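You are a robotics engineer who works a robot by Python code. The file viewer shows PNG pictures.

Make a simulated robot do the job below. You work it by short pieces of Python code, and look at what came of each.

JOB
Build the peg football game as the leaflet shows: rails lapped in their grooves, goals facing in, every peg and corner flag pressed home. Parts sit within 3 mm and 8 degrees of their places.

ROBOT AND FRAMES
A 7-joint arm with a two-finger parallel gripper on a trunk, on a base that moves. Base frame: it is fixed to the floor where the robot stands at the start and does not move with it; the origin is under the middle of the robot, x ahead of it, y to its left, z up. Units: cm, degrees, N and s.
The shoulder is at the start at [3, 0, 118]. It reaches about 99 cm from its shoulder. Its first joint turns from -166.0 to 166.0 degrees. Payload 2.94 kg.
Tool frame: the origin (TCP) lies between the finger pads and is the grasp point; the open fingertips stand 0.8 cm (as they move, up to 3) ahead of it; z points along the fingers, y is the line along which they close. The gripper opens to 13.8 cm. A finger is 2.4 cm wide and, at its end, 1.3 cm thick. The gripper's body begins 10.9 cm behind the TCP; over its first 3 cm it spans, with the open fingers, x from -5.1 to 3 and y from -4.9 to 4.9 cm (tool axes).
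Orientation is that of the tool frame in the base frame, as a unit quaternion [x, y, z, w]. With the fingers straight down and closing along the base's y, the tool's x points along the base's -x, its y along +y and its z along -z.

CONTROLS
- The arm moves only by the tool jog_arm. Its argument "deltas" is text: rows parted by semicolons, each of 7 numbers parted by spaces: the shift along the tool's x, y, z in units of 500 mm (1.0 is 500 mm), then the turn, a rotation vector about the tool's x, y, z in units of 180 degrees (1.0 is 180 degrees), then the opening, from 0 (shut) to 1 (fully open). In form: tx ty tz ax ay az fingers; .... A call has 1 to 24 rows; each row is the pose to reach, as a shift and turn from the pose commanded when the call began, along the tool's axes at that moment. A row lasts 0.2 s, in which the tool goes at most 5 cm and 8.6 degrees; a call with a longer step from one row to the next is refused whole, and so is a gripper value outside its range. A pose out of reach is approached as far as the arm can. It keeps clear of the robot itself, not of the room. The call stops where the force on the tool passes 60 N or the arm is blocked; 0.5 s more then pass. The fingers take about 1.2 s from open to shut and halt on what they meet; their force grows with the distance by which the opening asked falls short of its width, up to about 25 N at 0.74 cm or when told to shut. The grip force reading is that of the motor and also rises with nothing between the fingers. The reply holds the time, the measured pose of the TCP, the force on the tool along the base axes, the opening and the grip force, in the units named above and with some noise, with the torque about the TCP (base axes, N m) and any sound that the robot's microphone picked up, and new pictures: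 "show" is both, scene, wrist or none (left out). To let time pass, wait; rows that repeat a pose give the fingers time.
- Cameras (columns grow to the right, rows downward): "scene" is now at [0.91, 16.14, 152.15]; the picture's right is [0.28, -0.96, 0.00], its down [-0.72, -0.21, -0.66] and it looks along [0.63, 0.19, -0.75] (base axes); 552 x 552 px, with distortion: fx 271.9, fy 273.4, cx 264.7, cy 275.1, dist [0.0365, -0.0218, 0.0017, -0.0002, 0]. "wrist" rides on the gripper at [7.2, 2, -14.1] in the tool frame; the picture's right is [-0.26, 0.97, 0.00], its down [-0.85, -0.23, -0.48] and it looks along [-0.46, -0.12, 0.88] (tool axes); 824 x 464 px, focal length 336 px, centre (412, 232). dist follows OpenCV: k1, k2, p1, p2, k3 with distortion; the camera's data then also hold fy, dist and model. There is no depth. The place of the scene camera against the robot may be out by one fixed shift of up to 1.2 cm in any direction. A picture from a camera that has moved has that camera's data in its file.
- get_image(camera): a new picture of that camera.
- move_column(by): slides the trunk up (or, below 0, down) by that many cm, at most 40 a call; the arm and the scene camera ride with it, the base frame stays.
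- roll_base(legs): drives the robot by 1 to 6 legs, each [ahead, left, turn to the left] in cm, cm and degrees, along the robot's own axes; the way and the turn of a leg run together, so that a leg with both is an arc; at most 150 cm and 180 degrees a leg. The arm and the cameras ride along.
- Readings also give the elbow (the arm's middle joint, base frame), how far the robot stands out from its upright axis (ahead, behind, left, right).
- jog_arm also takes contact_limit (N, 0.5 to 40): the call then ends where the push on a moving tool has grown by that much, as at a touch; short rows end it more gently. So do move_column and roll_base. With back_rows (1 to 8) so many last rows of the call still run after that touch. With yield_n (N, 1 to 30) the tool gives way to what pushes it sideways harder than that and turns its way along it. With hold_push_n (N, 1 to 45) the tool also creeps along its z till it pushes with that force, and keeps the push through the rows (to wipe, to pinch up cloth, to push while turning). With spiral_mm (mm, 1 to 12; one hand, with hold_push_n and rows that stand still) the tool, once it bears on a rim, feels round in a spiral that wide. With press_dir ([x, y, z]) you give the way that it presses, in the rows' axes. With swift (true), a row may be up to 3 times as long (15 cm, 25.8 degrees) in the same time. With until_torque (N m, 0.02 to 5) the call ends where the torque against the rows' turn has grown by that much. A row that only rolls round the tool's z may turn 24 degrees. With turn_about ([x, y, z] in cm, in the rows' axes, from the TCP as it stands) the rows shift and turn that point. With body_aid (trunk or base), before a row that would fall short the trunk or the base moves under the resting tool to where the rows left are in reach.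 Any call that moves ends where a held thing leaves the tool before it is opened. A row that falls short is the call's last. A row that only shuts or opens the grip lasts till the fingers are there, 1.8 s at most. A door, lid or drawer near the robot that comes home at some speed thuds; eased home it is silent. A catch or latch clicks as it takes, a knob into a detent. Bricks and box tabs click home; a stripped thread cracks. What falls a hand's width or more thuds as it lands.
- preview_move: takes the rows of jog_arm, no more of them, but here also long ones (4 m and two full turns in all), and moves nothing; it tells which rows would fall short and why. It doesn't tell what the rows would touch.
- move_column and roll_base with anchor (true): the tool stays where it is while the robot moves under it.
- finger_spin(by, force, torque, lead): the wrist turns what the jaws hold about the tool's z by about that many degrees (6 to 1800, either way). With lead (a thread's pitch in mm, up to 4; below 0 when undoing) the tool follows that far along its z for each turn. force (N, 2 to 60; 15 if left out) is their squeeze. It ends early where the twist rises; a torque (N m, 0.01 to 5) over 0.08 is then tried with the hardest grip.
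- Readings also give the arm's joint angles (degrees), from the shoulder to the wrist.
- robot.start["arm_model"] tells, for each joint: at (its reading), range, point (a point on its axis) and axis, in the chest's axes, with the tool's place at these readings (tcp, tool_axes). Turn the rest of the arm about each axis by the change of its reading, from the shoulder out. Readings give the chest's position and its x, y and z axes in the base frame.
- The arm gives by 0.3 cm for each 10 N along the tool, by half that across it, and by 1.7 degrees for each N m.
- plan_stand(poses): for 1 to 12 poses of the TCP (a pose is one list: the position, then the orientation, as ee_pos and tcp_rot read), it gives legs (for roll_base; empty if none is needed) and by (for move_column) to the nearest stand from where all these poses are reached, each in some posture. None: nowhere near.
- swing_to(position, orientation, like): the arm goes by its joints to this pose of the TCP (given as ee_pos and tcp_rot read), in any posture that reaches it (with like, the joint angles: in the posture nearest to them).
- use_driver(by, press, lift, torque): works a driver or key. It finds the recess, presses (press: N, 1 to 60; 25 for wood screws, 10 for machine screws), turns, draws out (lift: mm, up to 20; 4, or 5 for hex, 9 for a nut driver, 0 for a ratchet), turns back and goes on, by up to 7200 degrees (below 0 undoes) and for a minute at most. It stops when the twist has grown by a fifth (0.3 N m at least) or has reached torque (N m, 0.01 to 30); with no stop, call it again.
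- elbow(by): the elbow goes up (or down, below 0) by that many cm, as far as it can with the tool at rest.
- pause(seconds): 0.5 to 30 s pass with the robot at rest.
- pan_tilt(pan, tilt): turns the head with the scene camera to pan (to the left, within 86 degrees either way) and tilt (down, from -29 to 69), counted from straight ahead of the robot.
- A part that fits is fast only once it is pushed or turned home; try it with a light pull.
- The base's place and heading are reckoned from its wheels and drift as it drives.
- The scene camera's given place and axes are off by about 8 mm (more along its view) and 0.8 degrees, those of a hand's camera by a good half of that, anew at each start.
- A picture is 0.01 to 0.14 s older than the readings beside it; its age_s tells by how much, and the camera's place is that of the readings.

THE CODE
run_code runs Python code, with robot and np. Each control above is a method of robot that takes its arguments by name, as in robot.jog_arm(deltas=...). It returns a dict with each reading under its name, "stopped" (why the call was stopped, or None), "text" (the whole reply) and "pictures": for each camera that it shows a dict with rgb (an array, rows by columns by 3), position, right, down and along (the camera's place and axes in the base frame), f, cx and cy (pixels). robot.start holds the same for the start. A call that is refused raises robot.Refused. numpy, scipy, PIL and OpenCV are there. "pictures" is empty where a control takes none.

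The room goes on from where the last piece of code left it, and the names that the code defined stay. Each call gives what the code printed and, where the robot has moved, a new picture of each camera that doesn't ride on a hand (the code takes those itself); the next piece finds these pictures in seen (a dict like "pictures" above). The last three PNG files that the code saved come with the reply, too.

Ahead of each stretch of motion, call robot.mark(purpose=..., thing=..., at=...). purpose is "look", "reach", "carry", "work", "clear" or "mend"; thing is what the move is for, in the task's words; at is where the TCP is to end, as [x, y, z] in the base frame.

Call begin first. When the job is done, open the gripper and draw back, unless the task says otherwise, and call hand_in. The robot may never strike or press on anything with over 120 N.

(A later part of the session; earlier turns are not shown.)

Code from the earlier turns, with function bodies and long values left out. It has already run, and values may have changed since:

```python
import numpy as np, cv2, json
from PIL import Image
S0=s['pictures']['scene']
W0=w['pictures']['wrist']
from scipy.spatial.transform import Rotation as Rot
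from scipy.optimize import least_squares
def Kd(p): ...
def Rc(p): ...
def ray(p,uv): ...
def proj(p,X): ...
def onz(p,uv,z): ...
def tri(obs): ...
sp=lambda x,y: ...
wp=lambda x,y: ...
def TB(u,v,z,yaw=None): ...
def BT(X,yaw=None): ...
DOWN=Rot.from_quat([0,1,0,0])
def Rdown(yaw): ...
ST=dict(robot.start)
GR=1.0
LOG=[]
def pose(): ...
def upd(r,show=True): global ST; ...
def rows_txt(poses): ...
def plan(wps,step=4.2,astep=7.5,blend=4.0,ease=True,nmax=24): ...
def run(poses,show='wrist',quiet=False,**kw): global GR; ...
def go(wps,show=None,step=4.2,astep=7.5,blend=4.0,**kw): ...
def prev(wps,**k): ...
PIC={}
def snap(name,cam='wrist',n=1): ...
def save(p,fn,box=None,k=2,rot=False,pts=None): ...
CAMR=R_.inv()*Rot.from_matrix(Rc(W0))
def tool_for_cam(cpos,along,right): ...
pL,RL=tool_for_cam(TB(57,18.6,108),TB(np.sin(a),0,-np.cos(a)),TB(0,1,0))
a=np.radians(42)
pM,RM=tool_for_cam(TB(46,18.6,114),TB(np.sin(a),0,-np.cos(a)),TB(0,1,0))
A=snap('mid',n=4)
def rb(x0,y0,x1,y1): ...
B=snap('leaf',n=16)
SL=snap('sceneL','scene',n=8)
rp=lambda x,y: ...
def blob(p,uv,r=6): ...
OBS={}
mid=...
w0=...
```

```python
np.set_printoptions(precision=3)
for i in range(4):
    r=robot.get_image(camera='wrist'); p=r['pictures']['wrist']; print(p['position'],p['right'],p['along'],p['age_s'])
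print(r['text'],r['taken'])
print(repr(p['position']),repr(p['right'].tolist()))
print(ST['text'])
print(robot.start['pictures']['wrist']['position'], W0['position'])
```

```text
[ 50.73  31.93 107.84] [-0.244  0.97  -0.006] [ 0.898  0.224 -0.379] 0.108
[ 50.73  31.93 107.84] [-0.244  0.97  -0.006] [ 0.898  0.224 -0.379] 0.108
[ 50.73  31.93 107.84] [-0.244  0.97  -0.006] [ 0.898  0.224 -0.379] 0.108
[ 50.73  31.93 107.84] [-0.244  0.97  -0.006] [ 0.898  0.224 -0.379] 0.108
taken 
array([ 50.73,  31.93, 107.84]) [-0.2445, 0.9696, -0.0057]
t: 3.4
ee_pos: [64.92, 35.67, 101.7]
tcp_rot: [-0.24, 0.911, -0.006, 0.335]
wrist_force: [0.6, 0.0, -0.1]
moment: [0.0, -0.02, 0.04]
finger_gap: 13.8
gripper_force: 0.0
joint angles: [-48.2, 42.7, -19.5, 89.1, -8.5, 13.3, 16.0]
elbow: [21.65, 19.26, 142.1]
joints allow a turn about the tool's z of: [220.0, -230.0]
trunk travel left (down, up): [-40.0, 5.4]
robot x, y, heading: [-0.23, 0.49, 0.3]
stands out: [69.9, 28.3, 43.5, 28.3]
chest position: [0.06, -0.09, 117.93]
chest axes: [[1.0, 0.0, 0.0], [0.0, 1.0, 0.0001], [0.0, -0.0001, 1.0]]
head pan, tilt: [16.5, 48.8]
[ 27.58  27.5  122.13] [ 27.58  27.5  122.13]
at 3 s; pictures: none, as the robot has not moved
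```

```python
NOM=np.array([7.2,2,-14.1])
def cam_tcp(p):
    R=Rot.from_matrix(Rc(p))*CAMR.inv(); return p['position']-R.apply(NOM),R
T=[cam_tcp(PIC[n]) for n in ('w0','mid','leaf')]; M=[PIC[n]['tcp'] for n in ('w0','mid','leaf')]
AM=robot.start['arm_model']
def fk(r):
    q=np.array(r['joint angles'])-np.array(AM['at']); R=Rot.identity(); t=np.zeros(3)
    for i in range(7):
        ax=np.array(AM['axis'][i]);ax/=np.linalg.norm(ax); pt=np.array(AM['point'][i]); Ri=Rot.from_rotvec(ax*np.radians(q[i]))
        t=t+R.apply(pt-Ri.apply(pt)); R=R*Ri
    return R.apply(AM['tcp'])+t+np.array(r['chest position']),R*Rot.from_matrix(np.array(AM['tool_axes']).T)
F=[fk(r) for r in (robot.start,LOG[0],LOG[1])]
for i in range(3): print('cam',T[i][0],'meas',M[i][0],'fk',F[i][0], (T[i][1].inv()*M[i][1]).as_rotvec(degrees=True),(T[i][1].inv()*F[i][1]).as_rotvec(degrees=True))
for i,(tg,Rt) in enumerate([(pM,RM),(pL,RL)]):
    print('cmd',tg-M[i][0],'cam',T[i+1][0]-T[i][0],'meas',M[i+1][0]-M[i][0],'fk',F[i+1][0]-F[i][0],(Rt.inv()*T[i+1][1]).as_rotvec(degrees=True))
```

```text
cam [ 34.78  25.5  108.03] meas [ 34.98  25.54 107.97] fk [ 34.995  25.446 107.952] [0. 0. 0.] [ 0.003  0.024 -0.   ]
cam [ 50.542  31.694 102.226] meas [ 50.6   31.65 102.38] fk [ 50.711  31.639 102.214] [-0.062  0.05  -0.1  ] [-0.009  0.043  0.014]
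cam [ 65.018  35.442 101.661] meas [ 64.92  35.67 101.7 ] fk [ 65.16   35.53  101.771] [-0.034  0.136 -0.118] [-0.042 -0.134 -0.172]
cmd [15.592  6.278 -5.936] cam [15.762  6.194 -5.804] meas [15.62  6.11 -5.59] fk [15.716  6.193 -5.737] [-0.072 -0.056  0.197]
cmd [14.677  3.834 -0.415] cam [14.475  3.748 -0.565] meas [14.32  4.02 -0.68] fk [14.449  3.891 -0.443] [ 0.075  0.321 -0.326]
at 3 s; pictures: none, as the robot has not moved
```

```python
def s8(x,y): return ((x+.5)/8-.5+120,(y+.5)/8-.5+210)
sc=dict(FNL=(737,719),FFL=(793,441),GLF=(778,509),GLN=(754,639),KL=(836,573),DLF=(910,498),DLN=(883,661),AL=(971,696),CL=(1046,582),CR=(1183,585),AR=(1243,482),DRF=(1331,512),DRN=(1335,677),KR=(1390,593),FNR=(1473,745))
for k,v in sc.items(): OBS[('sceneL',k)]=np.array(s8(*v))
# leaflet: planar matches between 'mid' and 'leaf'
def gray(p): return cv2.cvtColor(p['rgb'],cv2.COLOR_RGB2GRAY).astype(np.float32)
a=np.float32([rp(649,243),rp(993,245),rp(977,456),rp(663,455)]); b=np.float32([rp(582,534),rp(1057,545),rp(1065,876),rp(561,864)])
H=cv2.getPerspectiveTransform(b,a)
gm=cv2.warpPerspective(gray(PIC['mid']),H,(824,464),flags=cv2.INTER_CUBIC|cv2.WARP_INVERSE_MAP); gl=cv2.GaussianBlur(gray(PIC['leaf']),(0,0),.8)
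LP={}
for i,(x,y) in enumerate([(400,700),(500,760),(630,720),(750,760),(880,690),(990,740),(690,570),(780,570),(1110,565),(880,450),(990,460),(1240,460),(700,470),(600,570),(1095,730),(815,865)]):
    u,v=np.round(rp(x,y)).astype(int); r=13
    t=gl[v-r:v+r+1,u-r:u+r+1]; s=gm[v-r-4:v+r+5,u-r-4:u+r+5]
    c=cv2.matchTemplate(s,t,cv2.TM_CCOEFF_NORMED); j,k=np.unravel_index(c.argmax(),c.shape)
    if c.max()<.8 or j in (0,8) or k in (0,8): continue
    dx=k-4+.5*(c[j,k-1]-c[j,k+1])/(c[j,k-1]-2*c[j,k]+c[j,k+1]); dy=j-4+.5*(c[j-1,k]-c[j+1,k])/(c[j-1,k]-2*c[j,k]+c[j+1,k])
    q=cv2.perspectiveTransform(np.float32([[[u+dx,v+dy]]]),H)[0,0]
    OBS[('leaf','L%d'%i)]=np.array([u,v],float); OBS[('mid','L%d'%i)]=q.astype(float); print(i,round(c.max(),2),round(dx,2),round(dy,2),end=' | ')
print()
def crop_grid(p,fn,box,k):
    x0,y0,x1,y1=box; im=cv2.resize(p['rgb'][y0:y1,x0:x1],None,fx=k,fy=k,interpolation=cv2.INTER_CUBIC); Image.fromarray(im).save(fn)
save(W0,'a.png',box=(190,220,320,390),k=8); save(W0,'b.png',box=(540,150,670,310),k=8)
save(PIC['leaf'],'c.png',box=(190,150,680,400),k=3)
```

```text
0 0.93 0.78 0.51 | 1 0.89 0.73 -0.01 | 2 0.96 0.88 -0.14 | 3 0.92 1.06 -0.89 | 4 0.9 0.9 -1.0 | 5 0.91 0.85 -1.79 | 6 0.99 1.33 0.8 | 7 0.98 1.19 0.52 | 8 0.92 -0.16 -0.38 | 9 0.83 0.77 1.85 | 10 0.88 -0.24 1.24 | 12 0.97 1.28 1.99 | 13 0.96 1.47 1.21 | 14 0.94 0.72 -1.69 | 15 0.94 0.82 -0.98 |
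at 3 s; pictures: a.png, b.png, c.png
```

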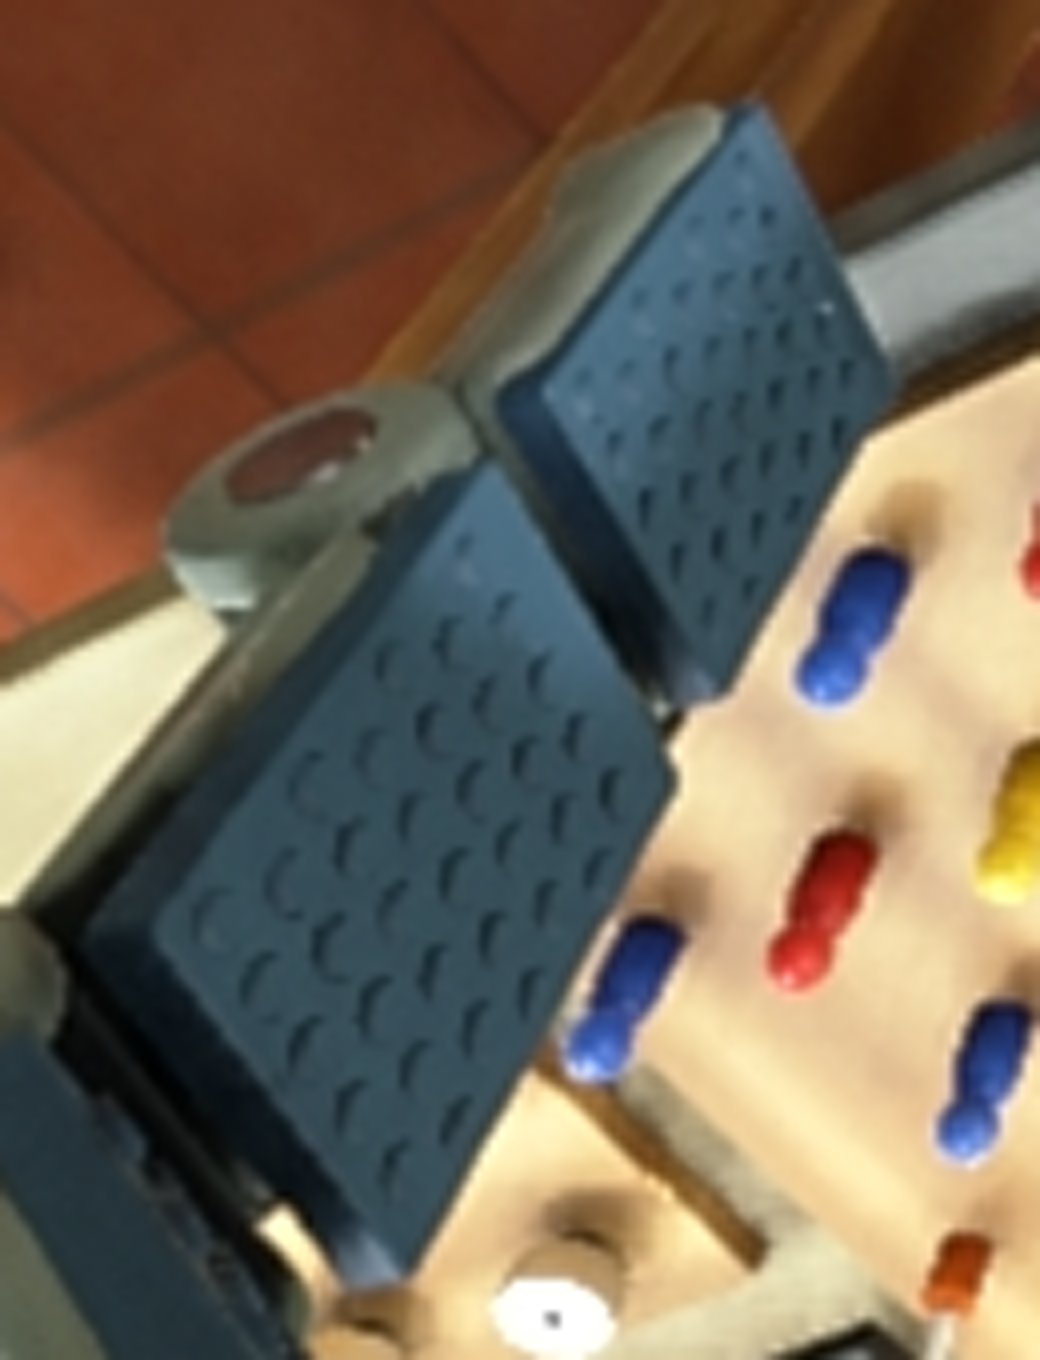

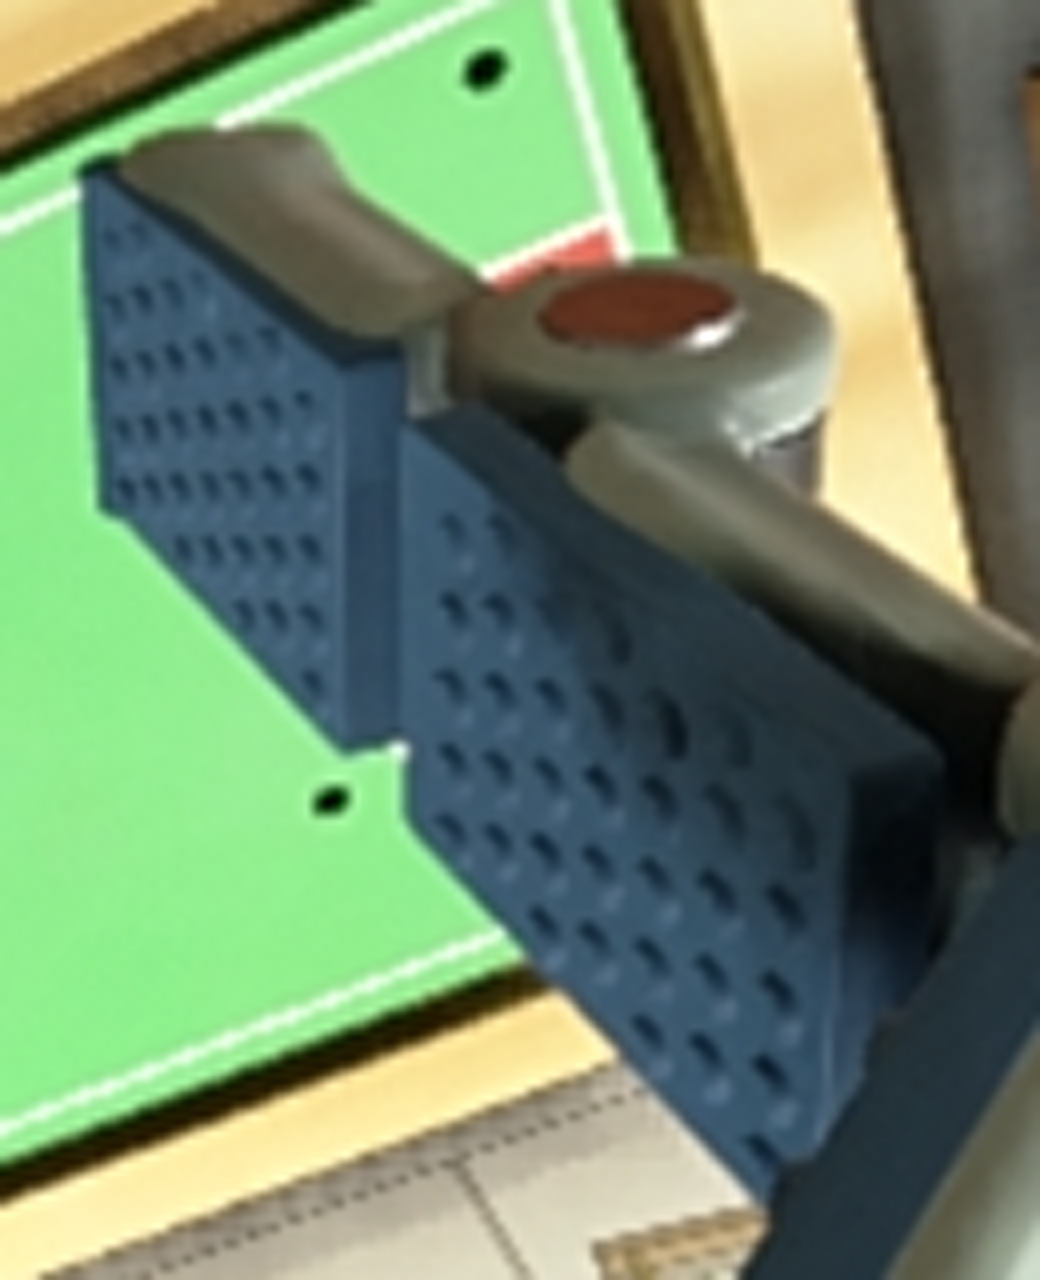

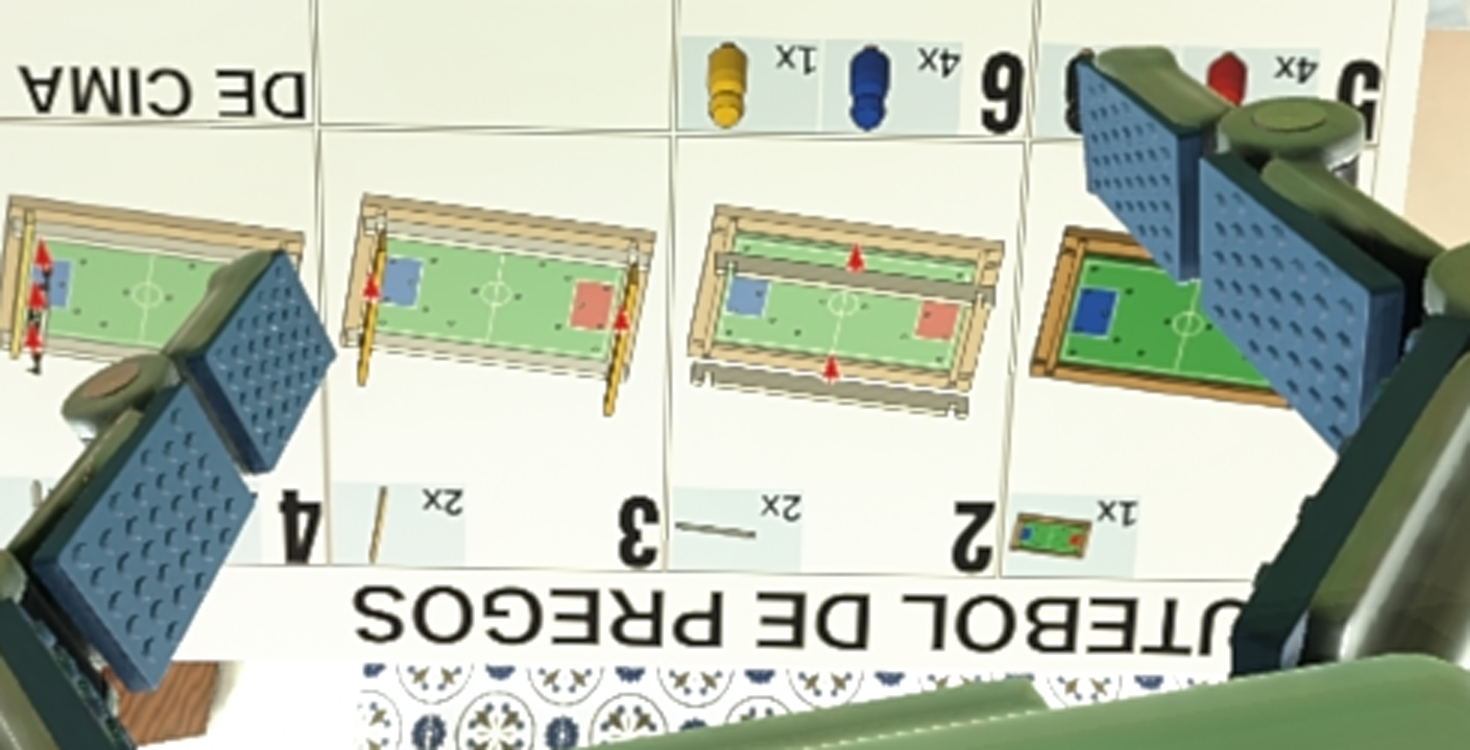

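```python
def cp(box,k): return lambda x,y: np.array([(x+.5)/k-.5+box[0],(y+.5)/k-.5+box[1]])
cl=cp((190,220),8); cr=cp((540,150),8)
FING=[(1,-1,0,cl(762,105)),(-1,-1,0,cl(893,385)),(1,-1,1,cl(543,383)),(-1,-1,1,cl(728,692)),(1,1,0,cr(82,175)),(-1,1,0,cr(100,510)),(1,1,1,cr(340,368)),(-1,1,1,cr(342,752))]
TOOLOBS=[]  # (xyz with nan for free, uv, sigma)
HOLES='FNL FFL FNR FFR GLN GLF GRN GRF KL KR DLN DLF DRN DRF CL CR AL AR'.split()
CAL=dict(w=np.zeros(6),s=np.zeros(6),f=1.0,v={})
def fix(p,name=None,cal=None):
    cal=cal or CAL; q=dict(p); R=Rot.from_matrix(Rc(p))
    if 'dist' in p:
        c=cal['s']; pos=p['position']+c[:3]; R=R*Rot.from_rotvec(c[3:],degrees=True)
    else:
        c=cal['w']; pos=p['position']+(R*CAMR.inv()).apply(c[:3]); R=R*Rot.from_rotvec(c[3:],degrees=True); q['f']=p['f']*cal['f']
        q['cx']=p['cx']-.5; q['cy']=p['cy']-.5
        if name in cal['v']:
            d=cal['v'][name]; pos=pos+d[:3]; R=R*Rot.from_rotvec(d[3:],degrees=True)
    M=R.as_matrix(); q.update(position=pos,right=M[:,0],down=M[:,1],along=M[:,2]); return q
def toolcam(cal=None):
    M=CAMR.as_matrix(); return fix(dict(position=NOM.copy(),right=M[:,0],down=M[:,1],along=M[:,2],f=335.9,cx=412.,cy=232.),None,cal)
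PT={}
def BA(sv=.04,sr=.04,verbose=True):
    global CAL,PT,Z0,FP
    names=sorted({k for _,k in OBS}); views=sorted({v for v,_ in OBS}); wv=[v for v in views if 'dist' not in PIC[v]]
    x0=list(CAL['w'])+list(CAL['s'])+[CAL['f'],globals().get('Z0',83.),1.2,.8,-2.]
    for v in wv: x0+=list(CAL['v'].get(v,np.zeros(6)))
    idx={}
    for k in names:
        if k not in PT:
            o=[(fix(PIC[v],v),OBS[(v,k)]) for v in views if (v,k) in OBS]
            PT[k]=onz(o[0][0],o[0][1],83.)[0] if k in HOLES else tri(o)[0]
        idx[k]=len(x0); x0+=list(PT[k][:2] if k in HOLES else PT[k])
    def unpack(x):
        cal=dict(w=x[:6],s=x[6:12],f=x[12],v={v:x[17+6*i:23+6*i] for i,v in enumerate(wv)})
        return cal,{k:(np.r_[x[idx[k]:idx[k]+2],x[13]] if k in HOLES else x[idx[k]:idx[k]+3]) for k in names}
    def res(x,det=False):
        cal,P=unpack(x); out=[]; D={}
        for v in views:
            ks=[k for k in names if (v,k) in OBS]
            e=proj(fix(PIC[v],v,cal),[P[k] for k in ks])-np.array([OBS[(v,k)] for k in ks]); D[v]=dict(zip(ks,e)); out+=list(e.ravel()/(.35 if v in wv else .4))
        tc=toolcam(cal)
        e=proj(tc,[(sx*x[14],sy*6.9,x[15+j]) for sx,sy,j,_ in FING])-np.array([f[3] for f in FING]); D['fing']=dict(enumerate(e)); out+=list(e.ravel()/.8)
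        for X,uv,sg in TOOLOBS: out+=list((proj(tc,X)[0]-uv)/sg)
        out+=list(x[:3]/.35)+list(x[3:6]/.45)+list(x[6:9]/1.)+list(x[9:12]/.8)+[(x[12]-1)/.002,(x[14]-1.2)/.1,(x[15]-.8)/.15]
        for v in wv: out+=list(cal['v'][v][:3]/sv)+list(cal['v'][v][3:]/sr)
        return D if det else np.array(out)
    r=least_squares(res,np.array(x0),loss='soft_l1',f_scale=2.); x=r.x
    CAL,P=unpack(x); PT.update(P); Z0=x[13]; FP=x[14:17]
    sd=np.sqrt(np.diag(np.linalg.pinv(r.jac.T@r.jac)))
    print('wrist',CAL['w'],'+-',sd[:6],'f',round(CAL['f'],4)); print('scene',CAL['s'],'Z0',round(Z0,3),round(sd[13],3),'fing',FP,'cost',round(r.cost,1),len(r.fun))
    if verbose:
        for v,d in res(x,True).items():
            e=np.array(list(d.values())); k=list(d)[np.abs(e).max(1).argmax()]; print(v,len(e),'rms',e.std().round(2),'worst',k,d[k],CAL['v'].get(v,''))
BA()
for k in PT: print(k,BT(PT[k]))
```

```text
wrist [ 0.492 -0.263 -0.621 -0.177  0.338 -0.589] +- [0.05  0.041 0.147 0.161 0.123 0.096] f 0.9983
scene [-0.231  0.103  0.436 -0.248  0.095  0.081] Z0 83.882 0.26 fing [ 1.14   0.739 -2.519] cost 20.4 197
leaf 15 rms 0.04 worst L10 [-0.06 -0.09] [-0.016  0.029 -0.014  0.008  0.014  0.011]
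mid 31 rms 0.05 worst FFR [ 0.144 -0.017] [-0.001 -0.029 -0.01   0.004 -0.013 -0.019]
sceneL 15 rms 0.13 worst AR [ 0.267 -0.109] 
w0 13 rms 0.08 worst FFR [-0.188  0.088] [ 0.018 -0.     0.024 -0.019  0.004  0.025]
fing 8 rms 1.03 worst 4 [ 0.637 -1.994] 
AL [54.931 25.076 83.882]
AR [66.645 14.558 83.882]
CL [60.797 22.646 83.882]
CR [60.785 16.988 83.882]
DLF [65.061 28.713 83.882]
DLN [56.564 28.72  83.882]
DRF [65.024 10.928 83.882]
DRN [56.516 10.936 83.882]
FFL [68.159 34.104 83.882]
FFR [68.045  5.569 83.882]
FNL [53.535 34.069 83.882]
FNR [53.484  5.602 83.882]
GLF [64.267 34.141 83.882]
GLN [57.393 34.082 83.882]
GRF [64.214  5.573 83.882]
GRN [57.319  5.587 83.882]
KL [60.834 31.16  83.882]
KR [60.767  8.508 83.882]
L0 [78.166 35.983 88.174]
L1 [77.014 31.614 86.193]
L10 [83.265 11.313 97.32 ]
L12 [83.046 23.887 96.724]
L13 [81.031 28.03  92.852]
L14 [77.652  7.281 87.76 ]
L15 [74.861 18.623 83.323]
L2 [77.75  26.317 87.734]
L3 [77.08  21.332 86.383]
L4 [78.56  16.015 88.816]
L5 [77.561 11.491 87.209]
L6 [81.163 24.191 92.843]
L7 [82.139 20.393 92.325]
L8 [81.028  6.343 93.572]
L9 [83.265 16.104 97.713]
at 3 s; pictures: none, as the robot has not moved
```

```python
def ortho(name,z,u0,u1,v0,v1,k=40,fn=None,grid=1,pts=None):
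    p=fix(PIC[name],name)
    U,V=np.meshgrid(u1-(np.arange(int((u1-u0)*k))+.5)/k,v1-(np.arange(int((v1-v0)*k))+.5)/k,indexing='ij')
    X=TB(U.ravel(),V.ravel(),np.full(U.size,z)).T
    K,d=Kd(p); Xc=(X-p['position'])@Rc(p); x=Xc[:,0]/Xc[:,2]; y=Xc[:,1]/Xc[:,2]; r2=x*x+y*y
    s=1+d[0]*r2+d[1]*r2*r2; xd=x*s+2*d[2]*x*y+d[3]*(r2+2*x*x); yd=y*s+d[2]*(r2+2*y*y)+2*d[3]*x*y
    im=cv2.remap(p['rgb'],(K[0,0]*xd+K[0,2]).reshape(U.shape).astype(np.float32),(K[1,1]*yd+K[1,2]).reshape(U.shape).astype(np.float32),cv2.INTER_CUBIC)
    if grid:
        for u in np.arange(np.ceil(u0),u1,grid):
            r=int((u1-u)*k); cv2.line(im,(0,r),(14,r),(255,0,255),1); cv2.putText(im,'%g'%u,(16,r+4),0,.4,(255,0,255),1)
            for v in np.arange(np.ceil(v0),v1,grid): cv2.circle(im,(int((v1-v)*k),r),1,(255,0,255),-1)
        for v in np.arange(np.ceil(v0),v1,grid):
            c=int((v1-v)*k); cv2.putText(im,'%g'%v,(c-8,12),0,.4,(255,0,255),1)
    if pts is not None:
        for u,v in pts: cv2.drawMarker(im,(int((v1-v)*k),int((u1-u)*k)),(0,255,255),cv2.MARKER_CROSS,15,1)
    if fn: Image.fromarray(im).save(fn)
    return im
YAW=13.9
ortho('mid',Z0,46,76,-2,42,36,'a.png'); ortho('w0',Z0,46,76,-2,42,36,'b.png')
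save(W0,'c.png',box=(660,50,824,350),k=5)
```

```text
at 3 s; pictures: a.png, b.png, c.png
```

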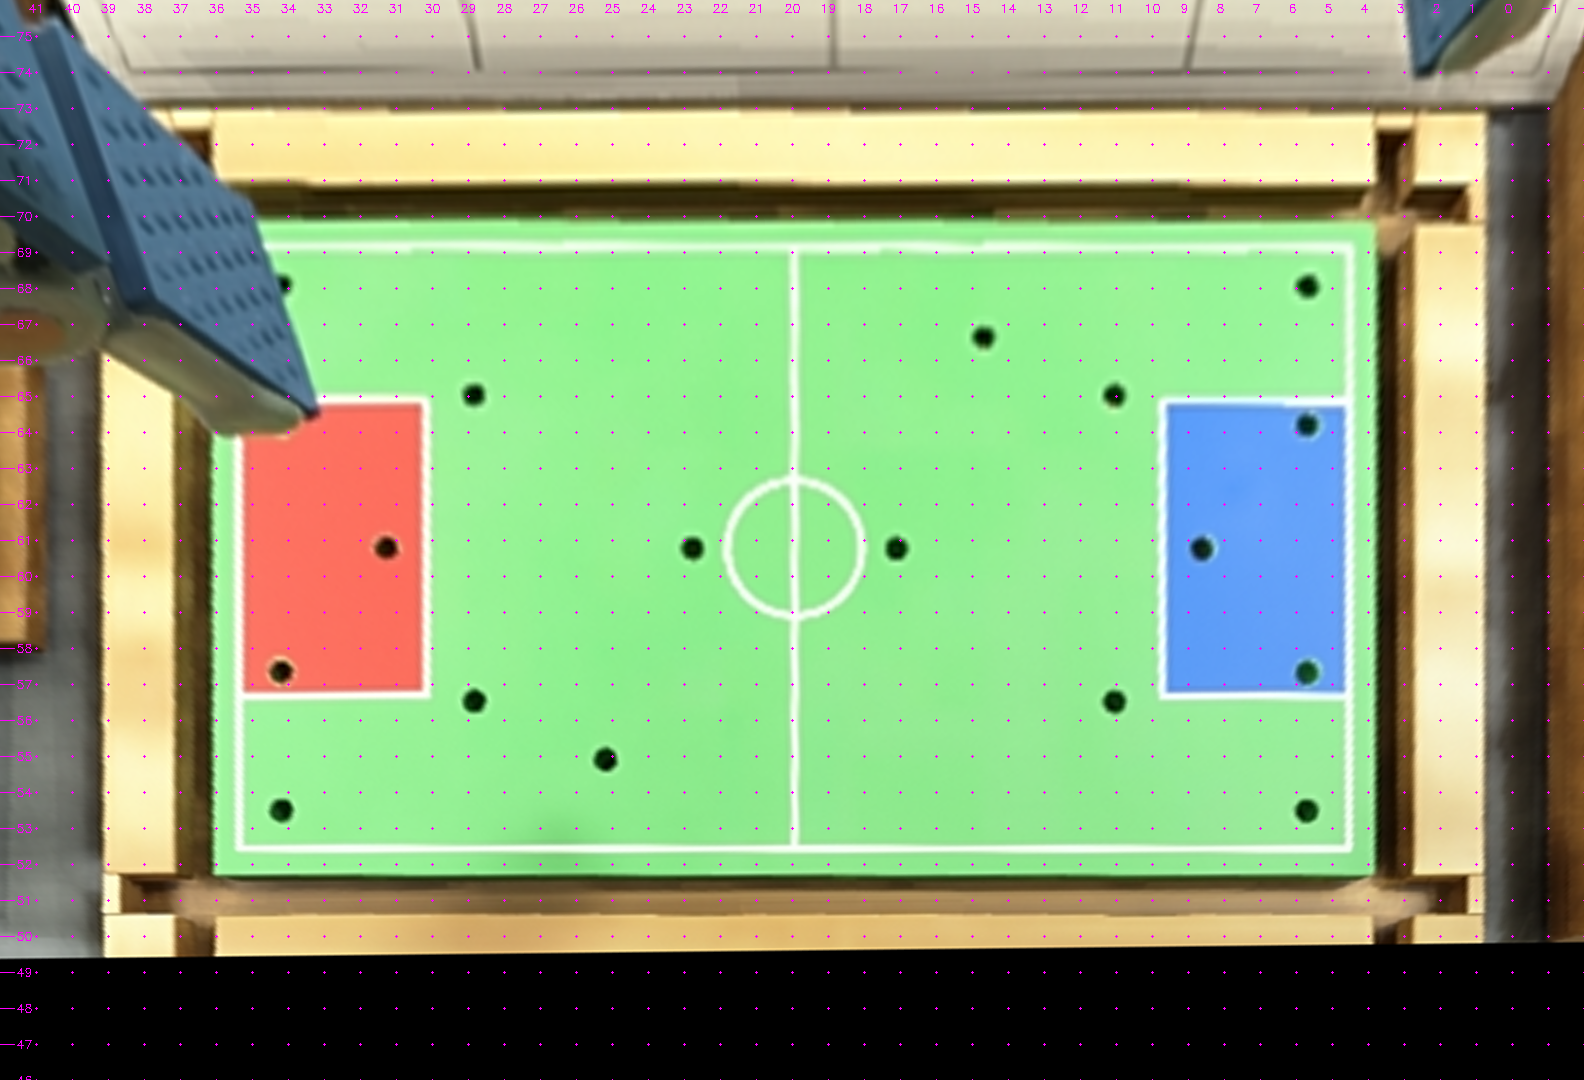

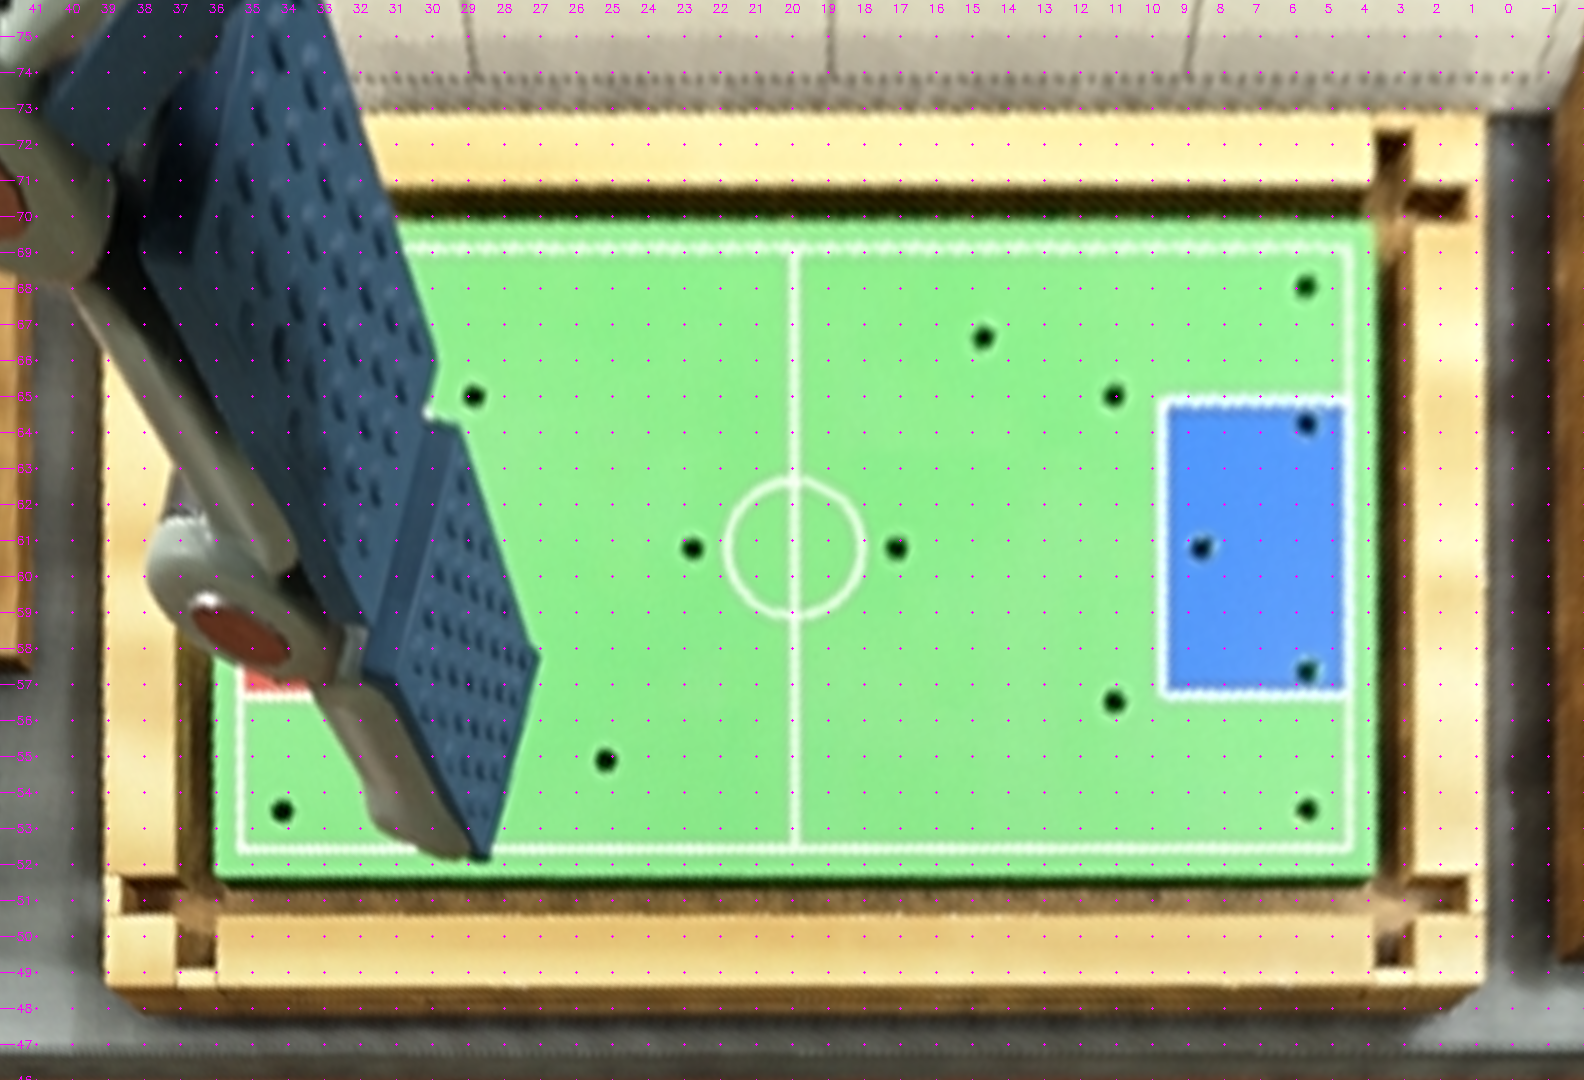

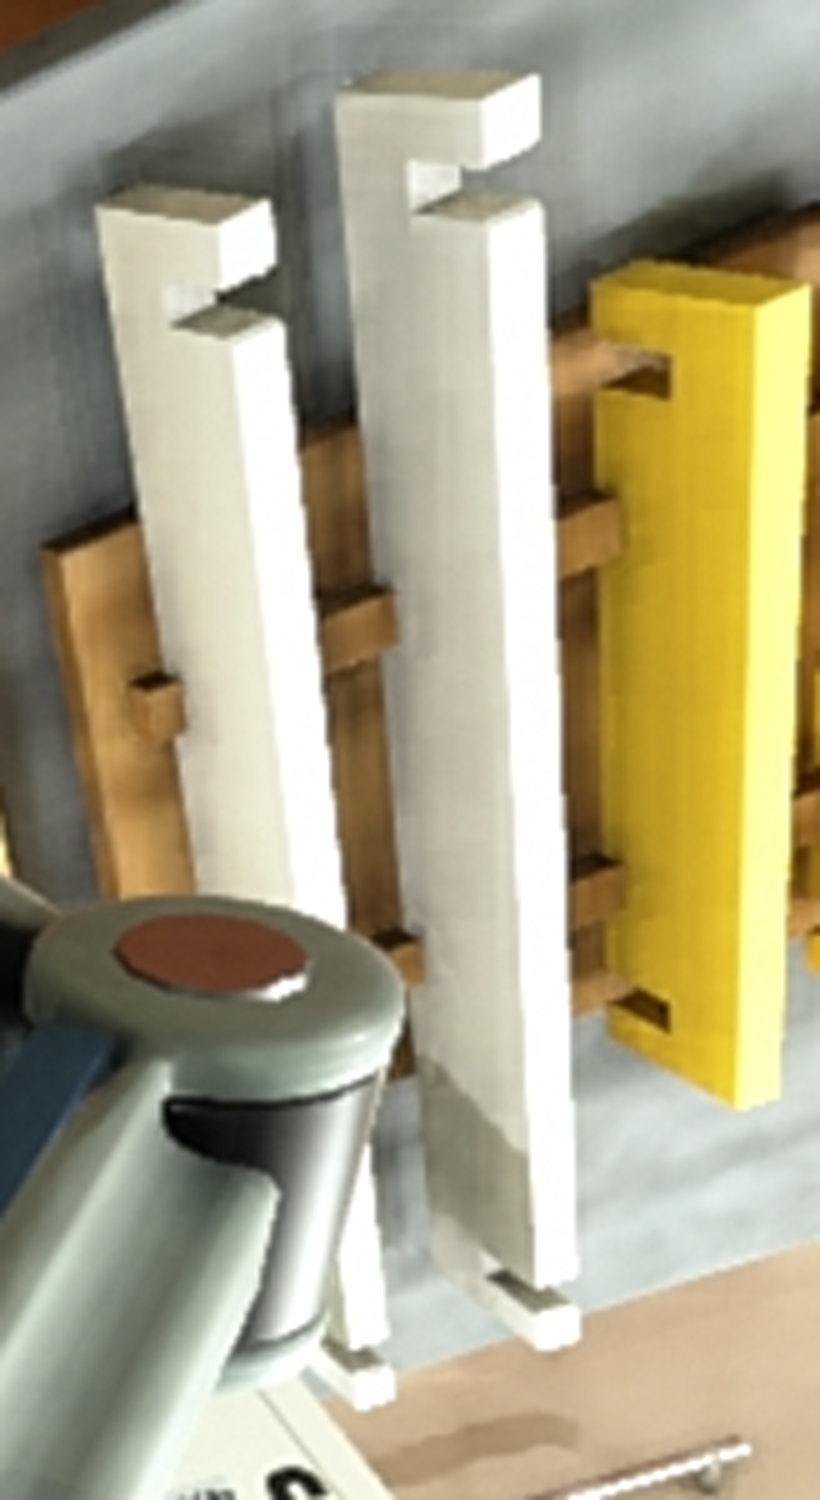

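```python
save(PIC['mid'],'a.png',box=(660,0,824,180),k=7)
save(PIC['leaf'],'b.png',box=(660,0,824,180),k=7)
```

```text
at 3 s; pictures: a.png, b.png
```

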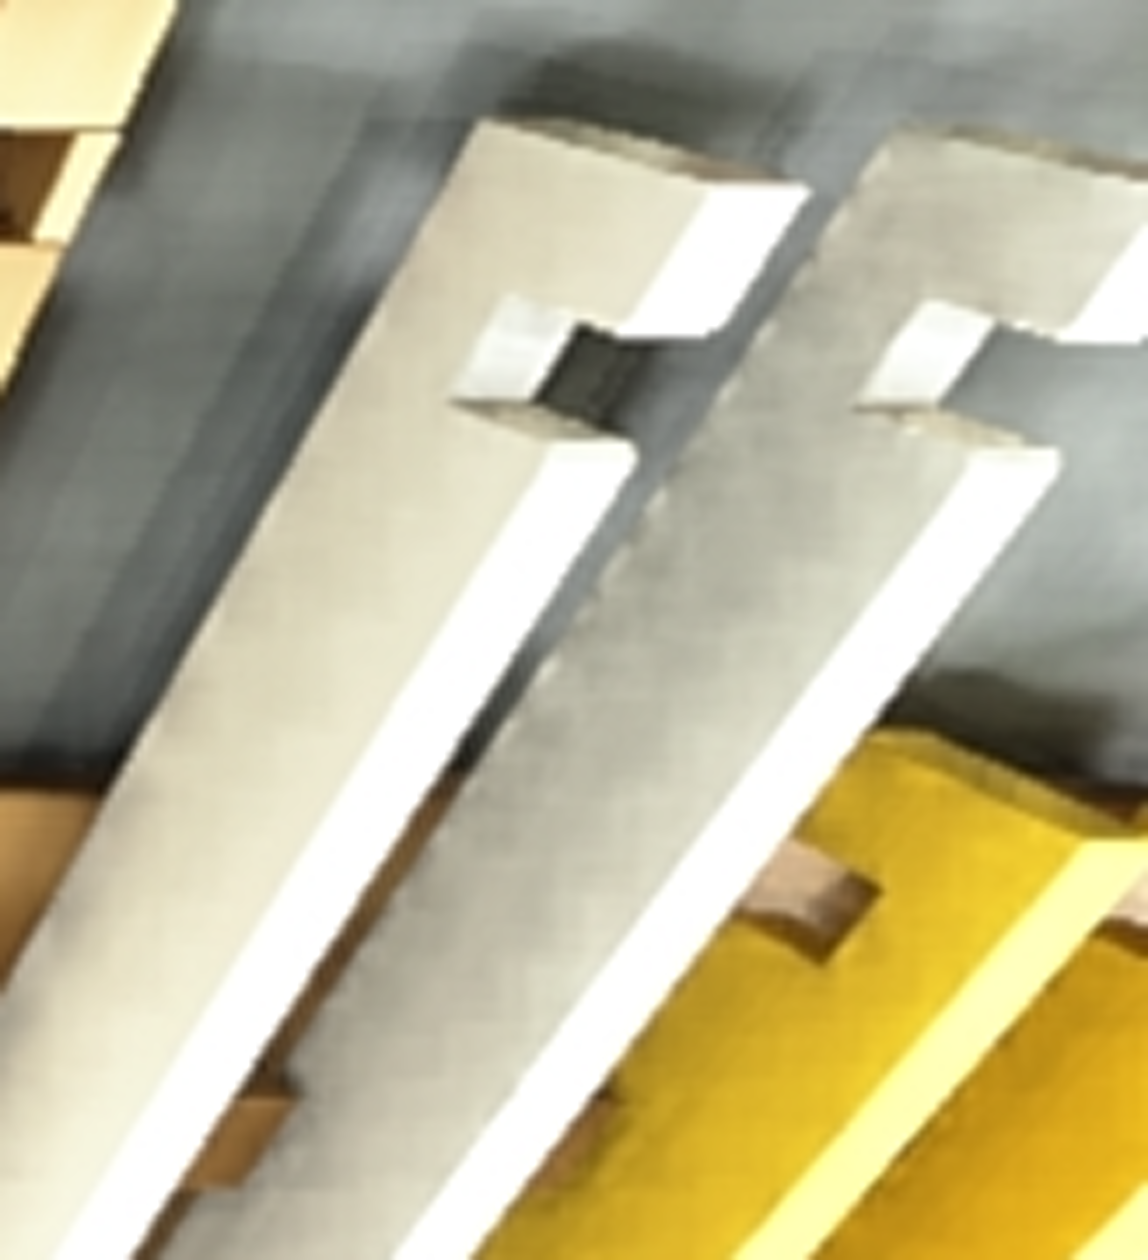

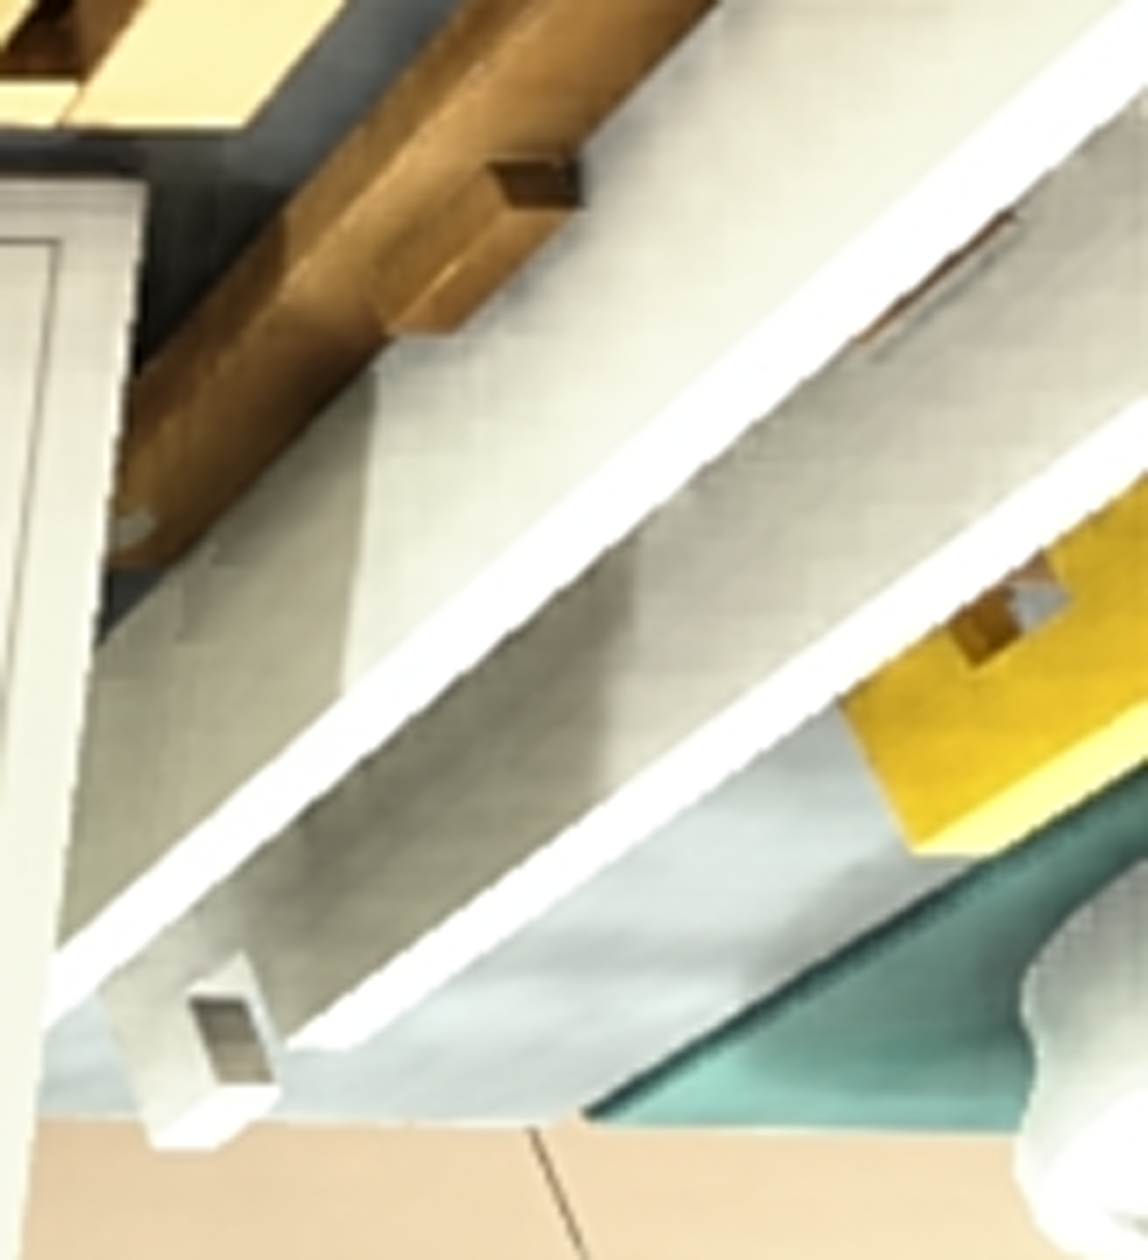

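```python
a0=cp((660,50),5); a1=cp((660,0),7)
def T3(*obs):
    X,e=tri([(fix(PIC[n],n),uv) for n,uv in obs]); return BT(X),e
def OZ(n,uv,z): return BT(onz(fix(PIC[n],n),uv,z)[0])
for n,o in [('W1 top near in',[('w0',a0(218,224)),('mid',a1(707,182))]),('W1 top near out',[('w0',a0(270,197)),('mid',a1(810,186))]),('W1 bot near in',[('w0',a0(95,207)),('mid',a1(478,118))]),
 ('W1 notch a in',[('w0',a0(225,291)),('mid',a1(617,333))]),('W1 notch b in',[('w0',a0(232,340)),('mid',a1(548,440))]),('W1 notch b out',[('w0',a0(284,318)),('mid',a1(640,445))]),('W1 notch bottom',[('w0',a0(170,325)),('mid',a1(450,402))]),
 ('W2 bot near in',[('w0',a0(335,95)),('mid',a1(893,125))]),('W2 notch b in',[('w0',a0(487,221)),('mid',a1(972,448))]),('W2 notch b out',[('w0',a0(542,200)),('mid',a1(1062,453))]),
 ('W2 far top in',[('w0',a0(540,1350)),('leaf',a1(155,1148))]),('W2 far top out',[('w0',a0(580,1340)),('leaf',a1(215,1150))]),('W2 far notch in',[('w0',a0(533,1288)),('leaf',a1(285,1047))]),
 ('Y1 near top in',[('w0',a0(752,305)),('mid',a1(1085,838))]),('Y1 far top in',[('w0',a0(737,1108)),('leaf',a1(912,852))]),('Y1 far top out',[('w0',a0(780,1100)),('leaf',a1(985,855))])]:
    print(n,*T3(*o))
ortho('sceneL',87.5,42,90,38,66,25,'a.png'); ortho('w0',87.5,42,90,38,66,25,'b.png')
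```

```text
W1 top near in [50.699 44.292 85.868] [0.2, 0.3]
W1 top near out [50.685 45.323 85.892] [0.4, 0.5]
W1 bot near in [50.671 44.178 82.488] [0.1, 0.1]
W1 notch a in [52.113 44.205 85.992] [0.2, 0.2]
W1 notch b in [53.225 44.211 85.981] [0.5, 0.5]
W1 notch b out [53.225 45.168 86.083] [0.2, 0.3]
W1 notch bottom [53.235 44.238 84.274] [0.3, 0.3]
W2 bot near in [50.668 48.923 82.667] [0.1, 0.1]
W2 notch b in [53.271 49.169 85.859] [0.1, 0.1]
W2 notch b out [53.26  50.023 86.046] [0.1, 0.1]
W2 far top in [87.723 48.945 86.363] [0.7, 0.7]
W2 far top out [87.763 49.935 86.384] [0.5, 0.5]
W2 far notch in [85.043 48.854 86.353] [0.8, 0.9]
Y1 near top in [57.684 53.896 86.044] [0.7, 0.6]
Y1 far top in [80.893 53.974 86.145] [0.6, 0.7]
Y1 far top out [80.757 54.712 86.365] [0.1, 0.1]
at 3 s; pictures: a.png, b.png
```

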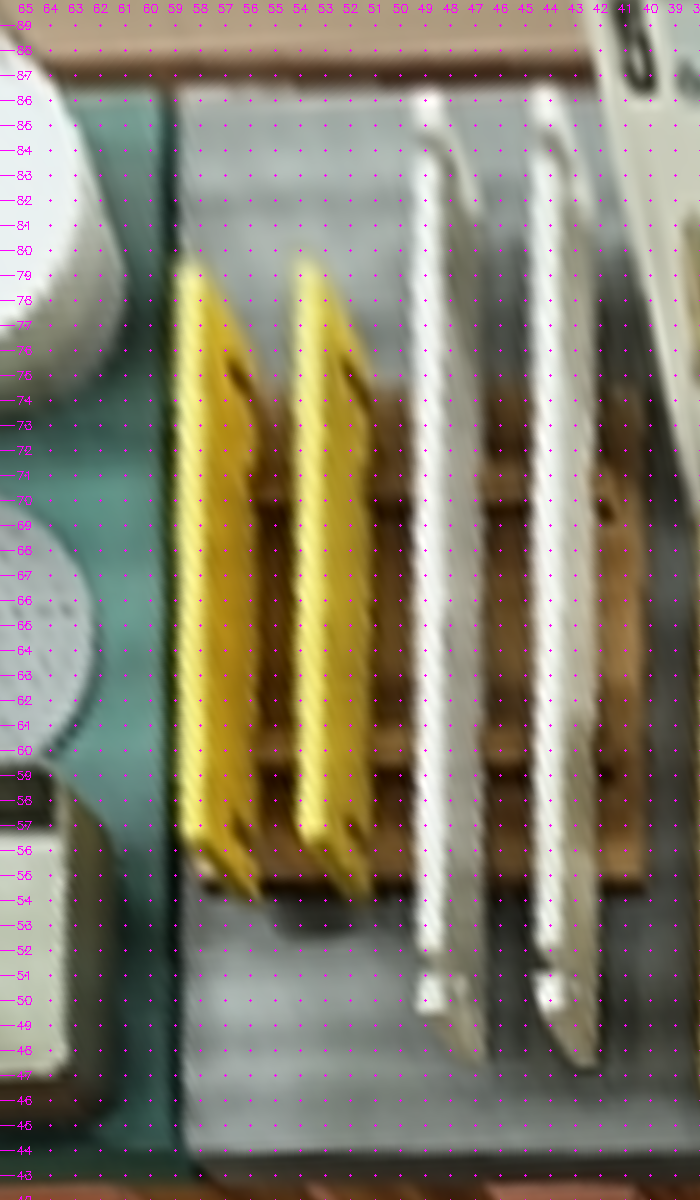

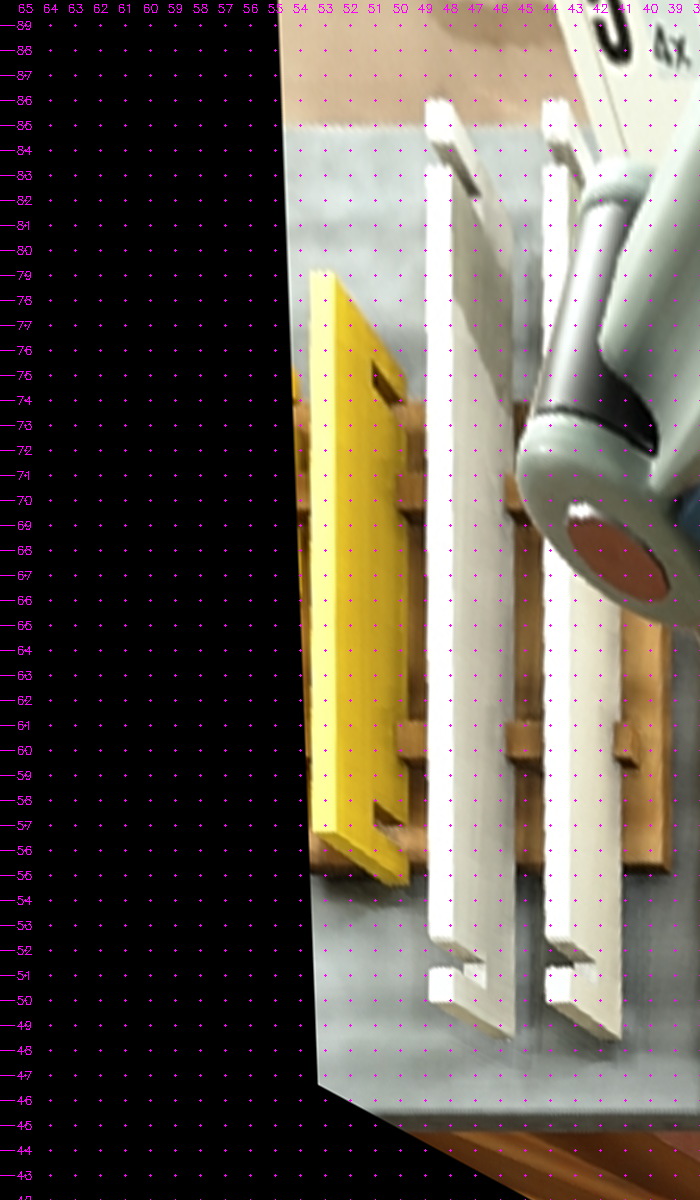

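```python
CMD=[T[0][0]+(pM-M[0][0])+(pL-M[1][0]), RM*M[1][1].inv()*RL]
CMD[1]=RM*(M[1][1].inv()*RL)
ACT=None
def actual():
    global ACT
    p=robot.get_image(camera='wrist')['pictures']['wrist']; ACT=cam_tcp(p); return ACT
def pose(): return CMD[0].copy(),CMD[1]
def eul(R): 
    e=(Rot.from_euler('z',-YAW,degrees=True)*R*DOWN.inv()).as_euler('ZYX',degrees=True); return e
def report(r):
    p,R=actual(); f=BT(r['wrist_force']); m=BT(r['moment'])
    print('t',r['t'],'stop',r['stopped'],'| act',BT(p),'ypr',eul(R),'| act-cmd',BT(p-CMD[0]),BT((R*CMD[1].inv()).as_rotvec(degrees=True)),'| F',f.round(1),'M',m.round(2),'gap',r['finger_gap'],r['gripper_force'],'q',r['joint angles'])
    extra=[l for l in r['text'].split('\n') if not any(l.startswith(k) for k in ('t:','ee_pos','tcp_rot','wrist_force','moment','finger_gap','gripper_force','joint angles','elbow','trunk','robot x','stands','chest','head pan','joints allow'))]
    if extra: print('   ',extra)
def run(poses,show=None,**kw):
    global GR,ST
    r=robot.jog_arm(deltas=rows_txt(poses),**kw); ST=r
    GR=poses[-1][2]
    if r['stopped'] or kw.get('hold_push_n') or kw.get('yield_n'):
        p,R=actual(); CMD[0]=p.copy(); CMD[1]=R
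    else: CMD[0]=np.array(poses[-1][0],float); CMD[1]=poses[-1][1]
    report(r); LOG.append({**{k:v for k,v in r.items() if k!='pictures'},'act':ACT,'cmd':(CMD[0].copy(),CMD[1])}); return r
def snap(name,cam='wrist',n=3):
    ps=[robot.get_image(camera=cam)['pictures'][cam] for _ in range(n)]
    p=dict(ps[-1]); p['rgb']=np.clip(np.mean([q['rgb'] for q in ps],0)+.5,0,255).astype(np.uint8)
    if cam=='wrist': p['tcp']=cam_tcp(p)
    PIC[name]=p; return p
def mark(purpose,thing,at): robot.mark(purpose=purpose,thing=thing,at=[round(float(x),1) for x in at])
def RT(y): return Rdown(YAW+y)
hov=TB(69.3,44.7,92.5)
prev([(TB(69.3,40,98),RT(0),.2),(hov,None,.2)])
mark('reach','long rail',TB(69.3,44.7,87.3))
go([(TB(69.3,43,99),RT(0),.2),(hov,None,.2)])
p=snap('h1'); save(p,'a.png')
```

```text
would fall short: row 5, 6, 7, 8, 9 (row 5: the arm is stretched; short by 1.5 cm and 3.0 degrees; no clear posture reaches the last pose from here; it does with the base 14.1 cm ahead and 14.1 to the left; with body_aid the robot looks for a place from which the rows are in reach)
t 5.1 stop None | act [69.664 34.834 99.681] ypr [  5.013 -12.618  -2.489] | act-cmd [ 0.364 -9.866  7.181] [ -1.925 -12.716   4.718] | F [ 0.7 -0.3  0.9] M [0.04 0.06 0.01] gap 5.51 0.0 q [-45.9, 76.8, -10.0, 13.4, 2.2, 79.5, 25.5]
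    ['out of reach, approached as far as the arm can: row 5 (row 5: the arm is stretched; short by 2.1 cm and 3.0 degrees)']
at 5 s; pictures: scene, a.png
```

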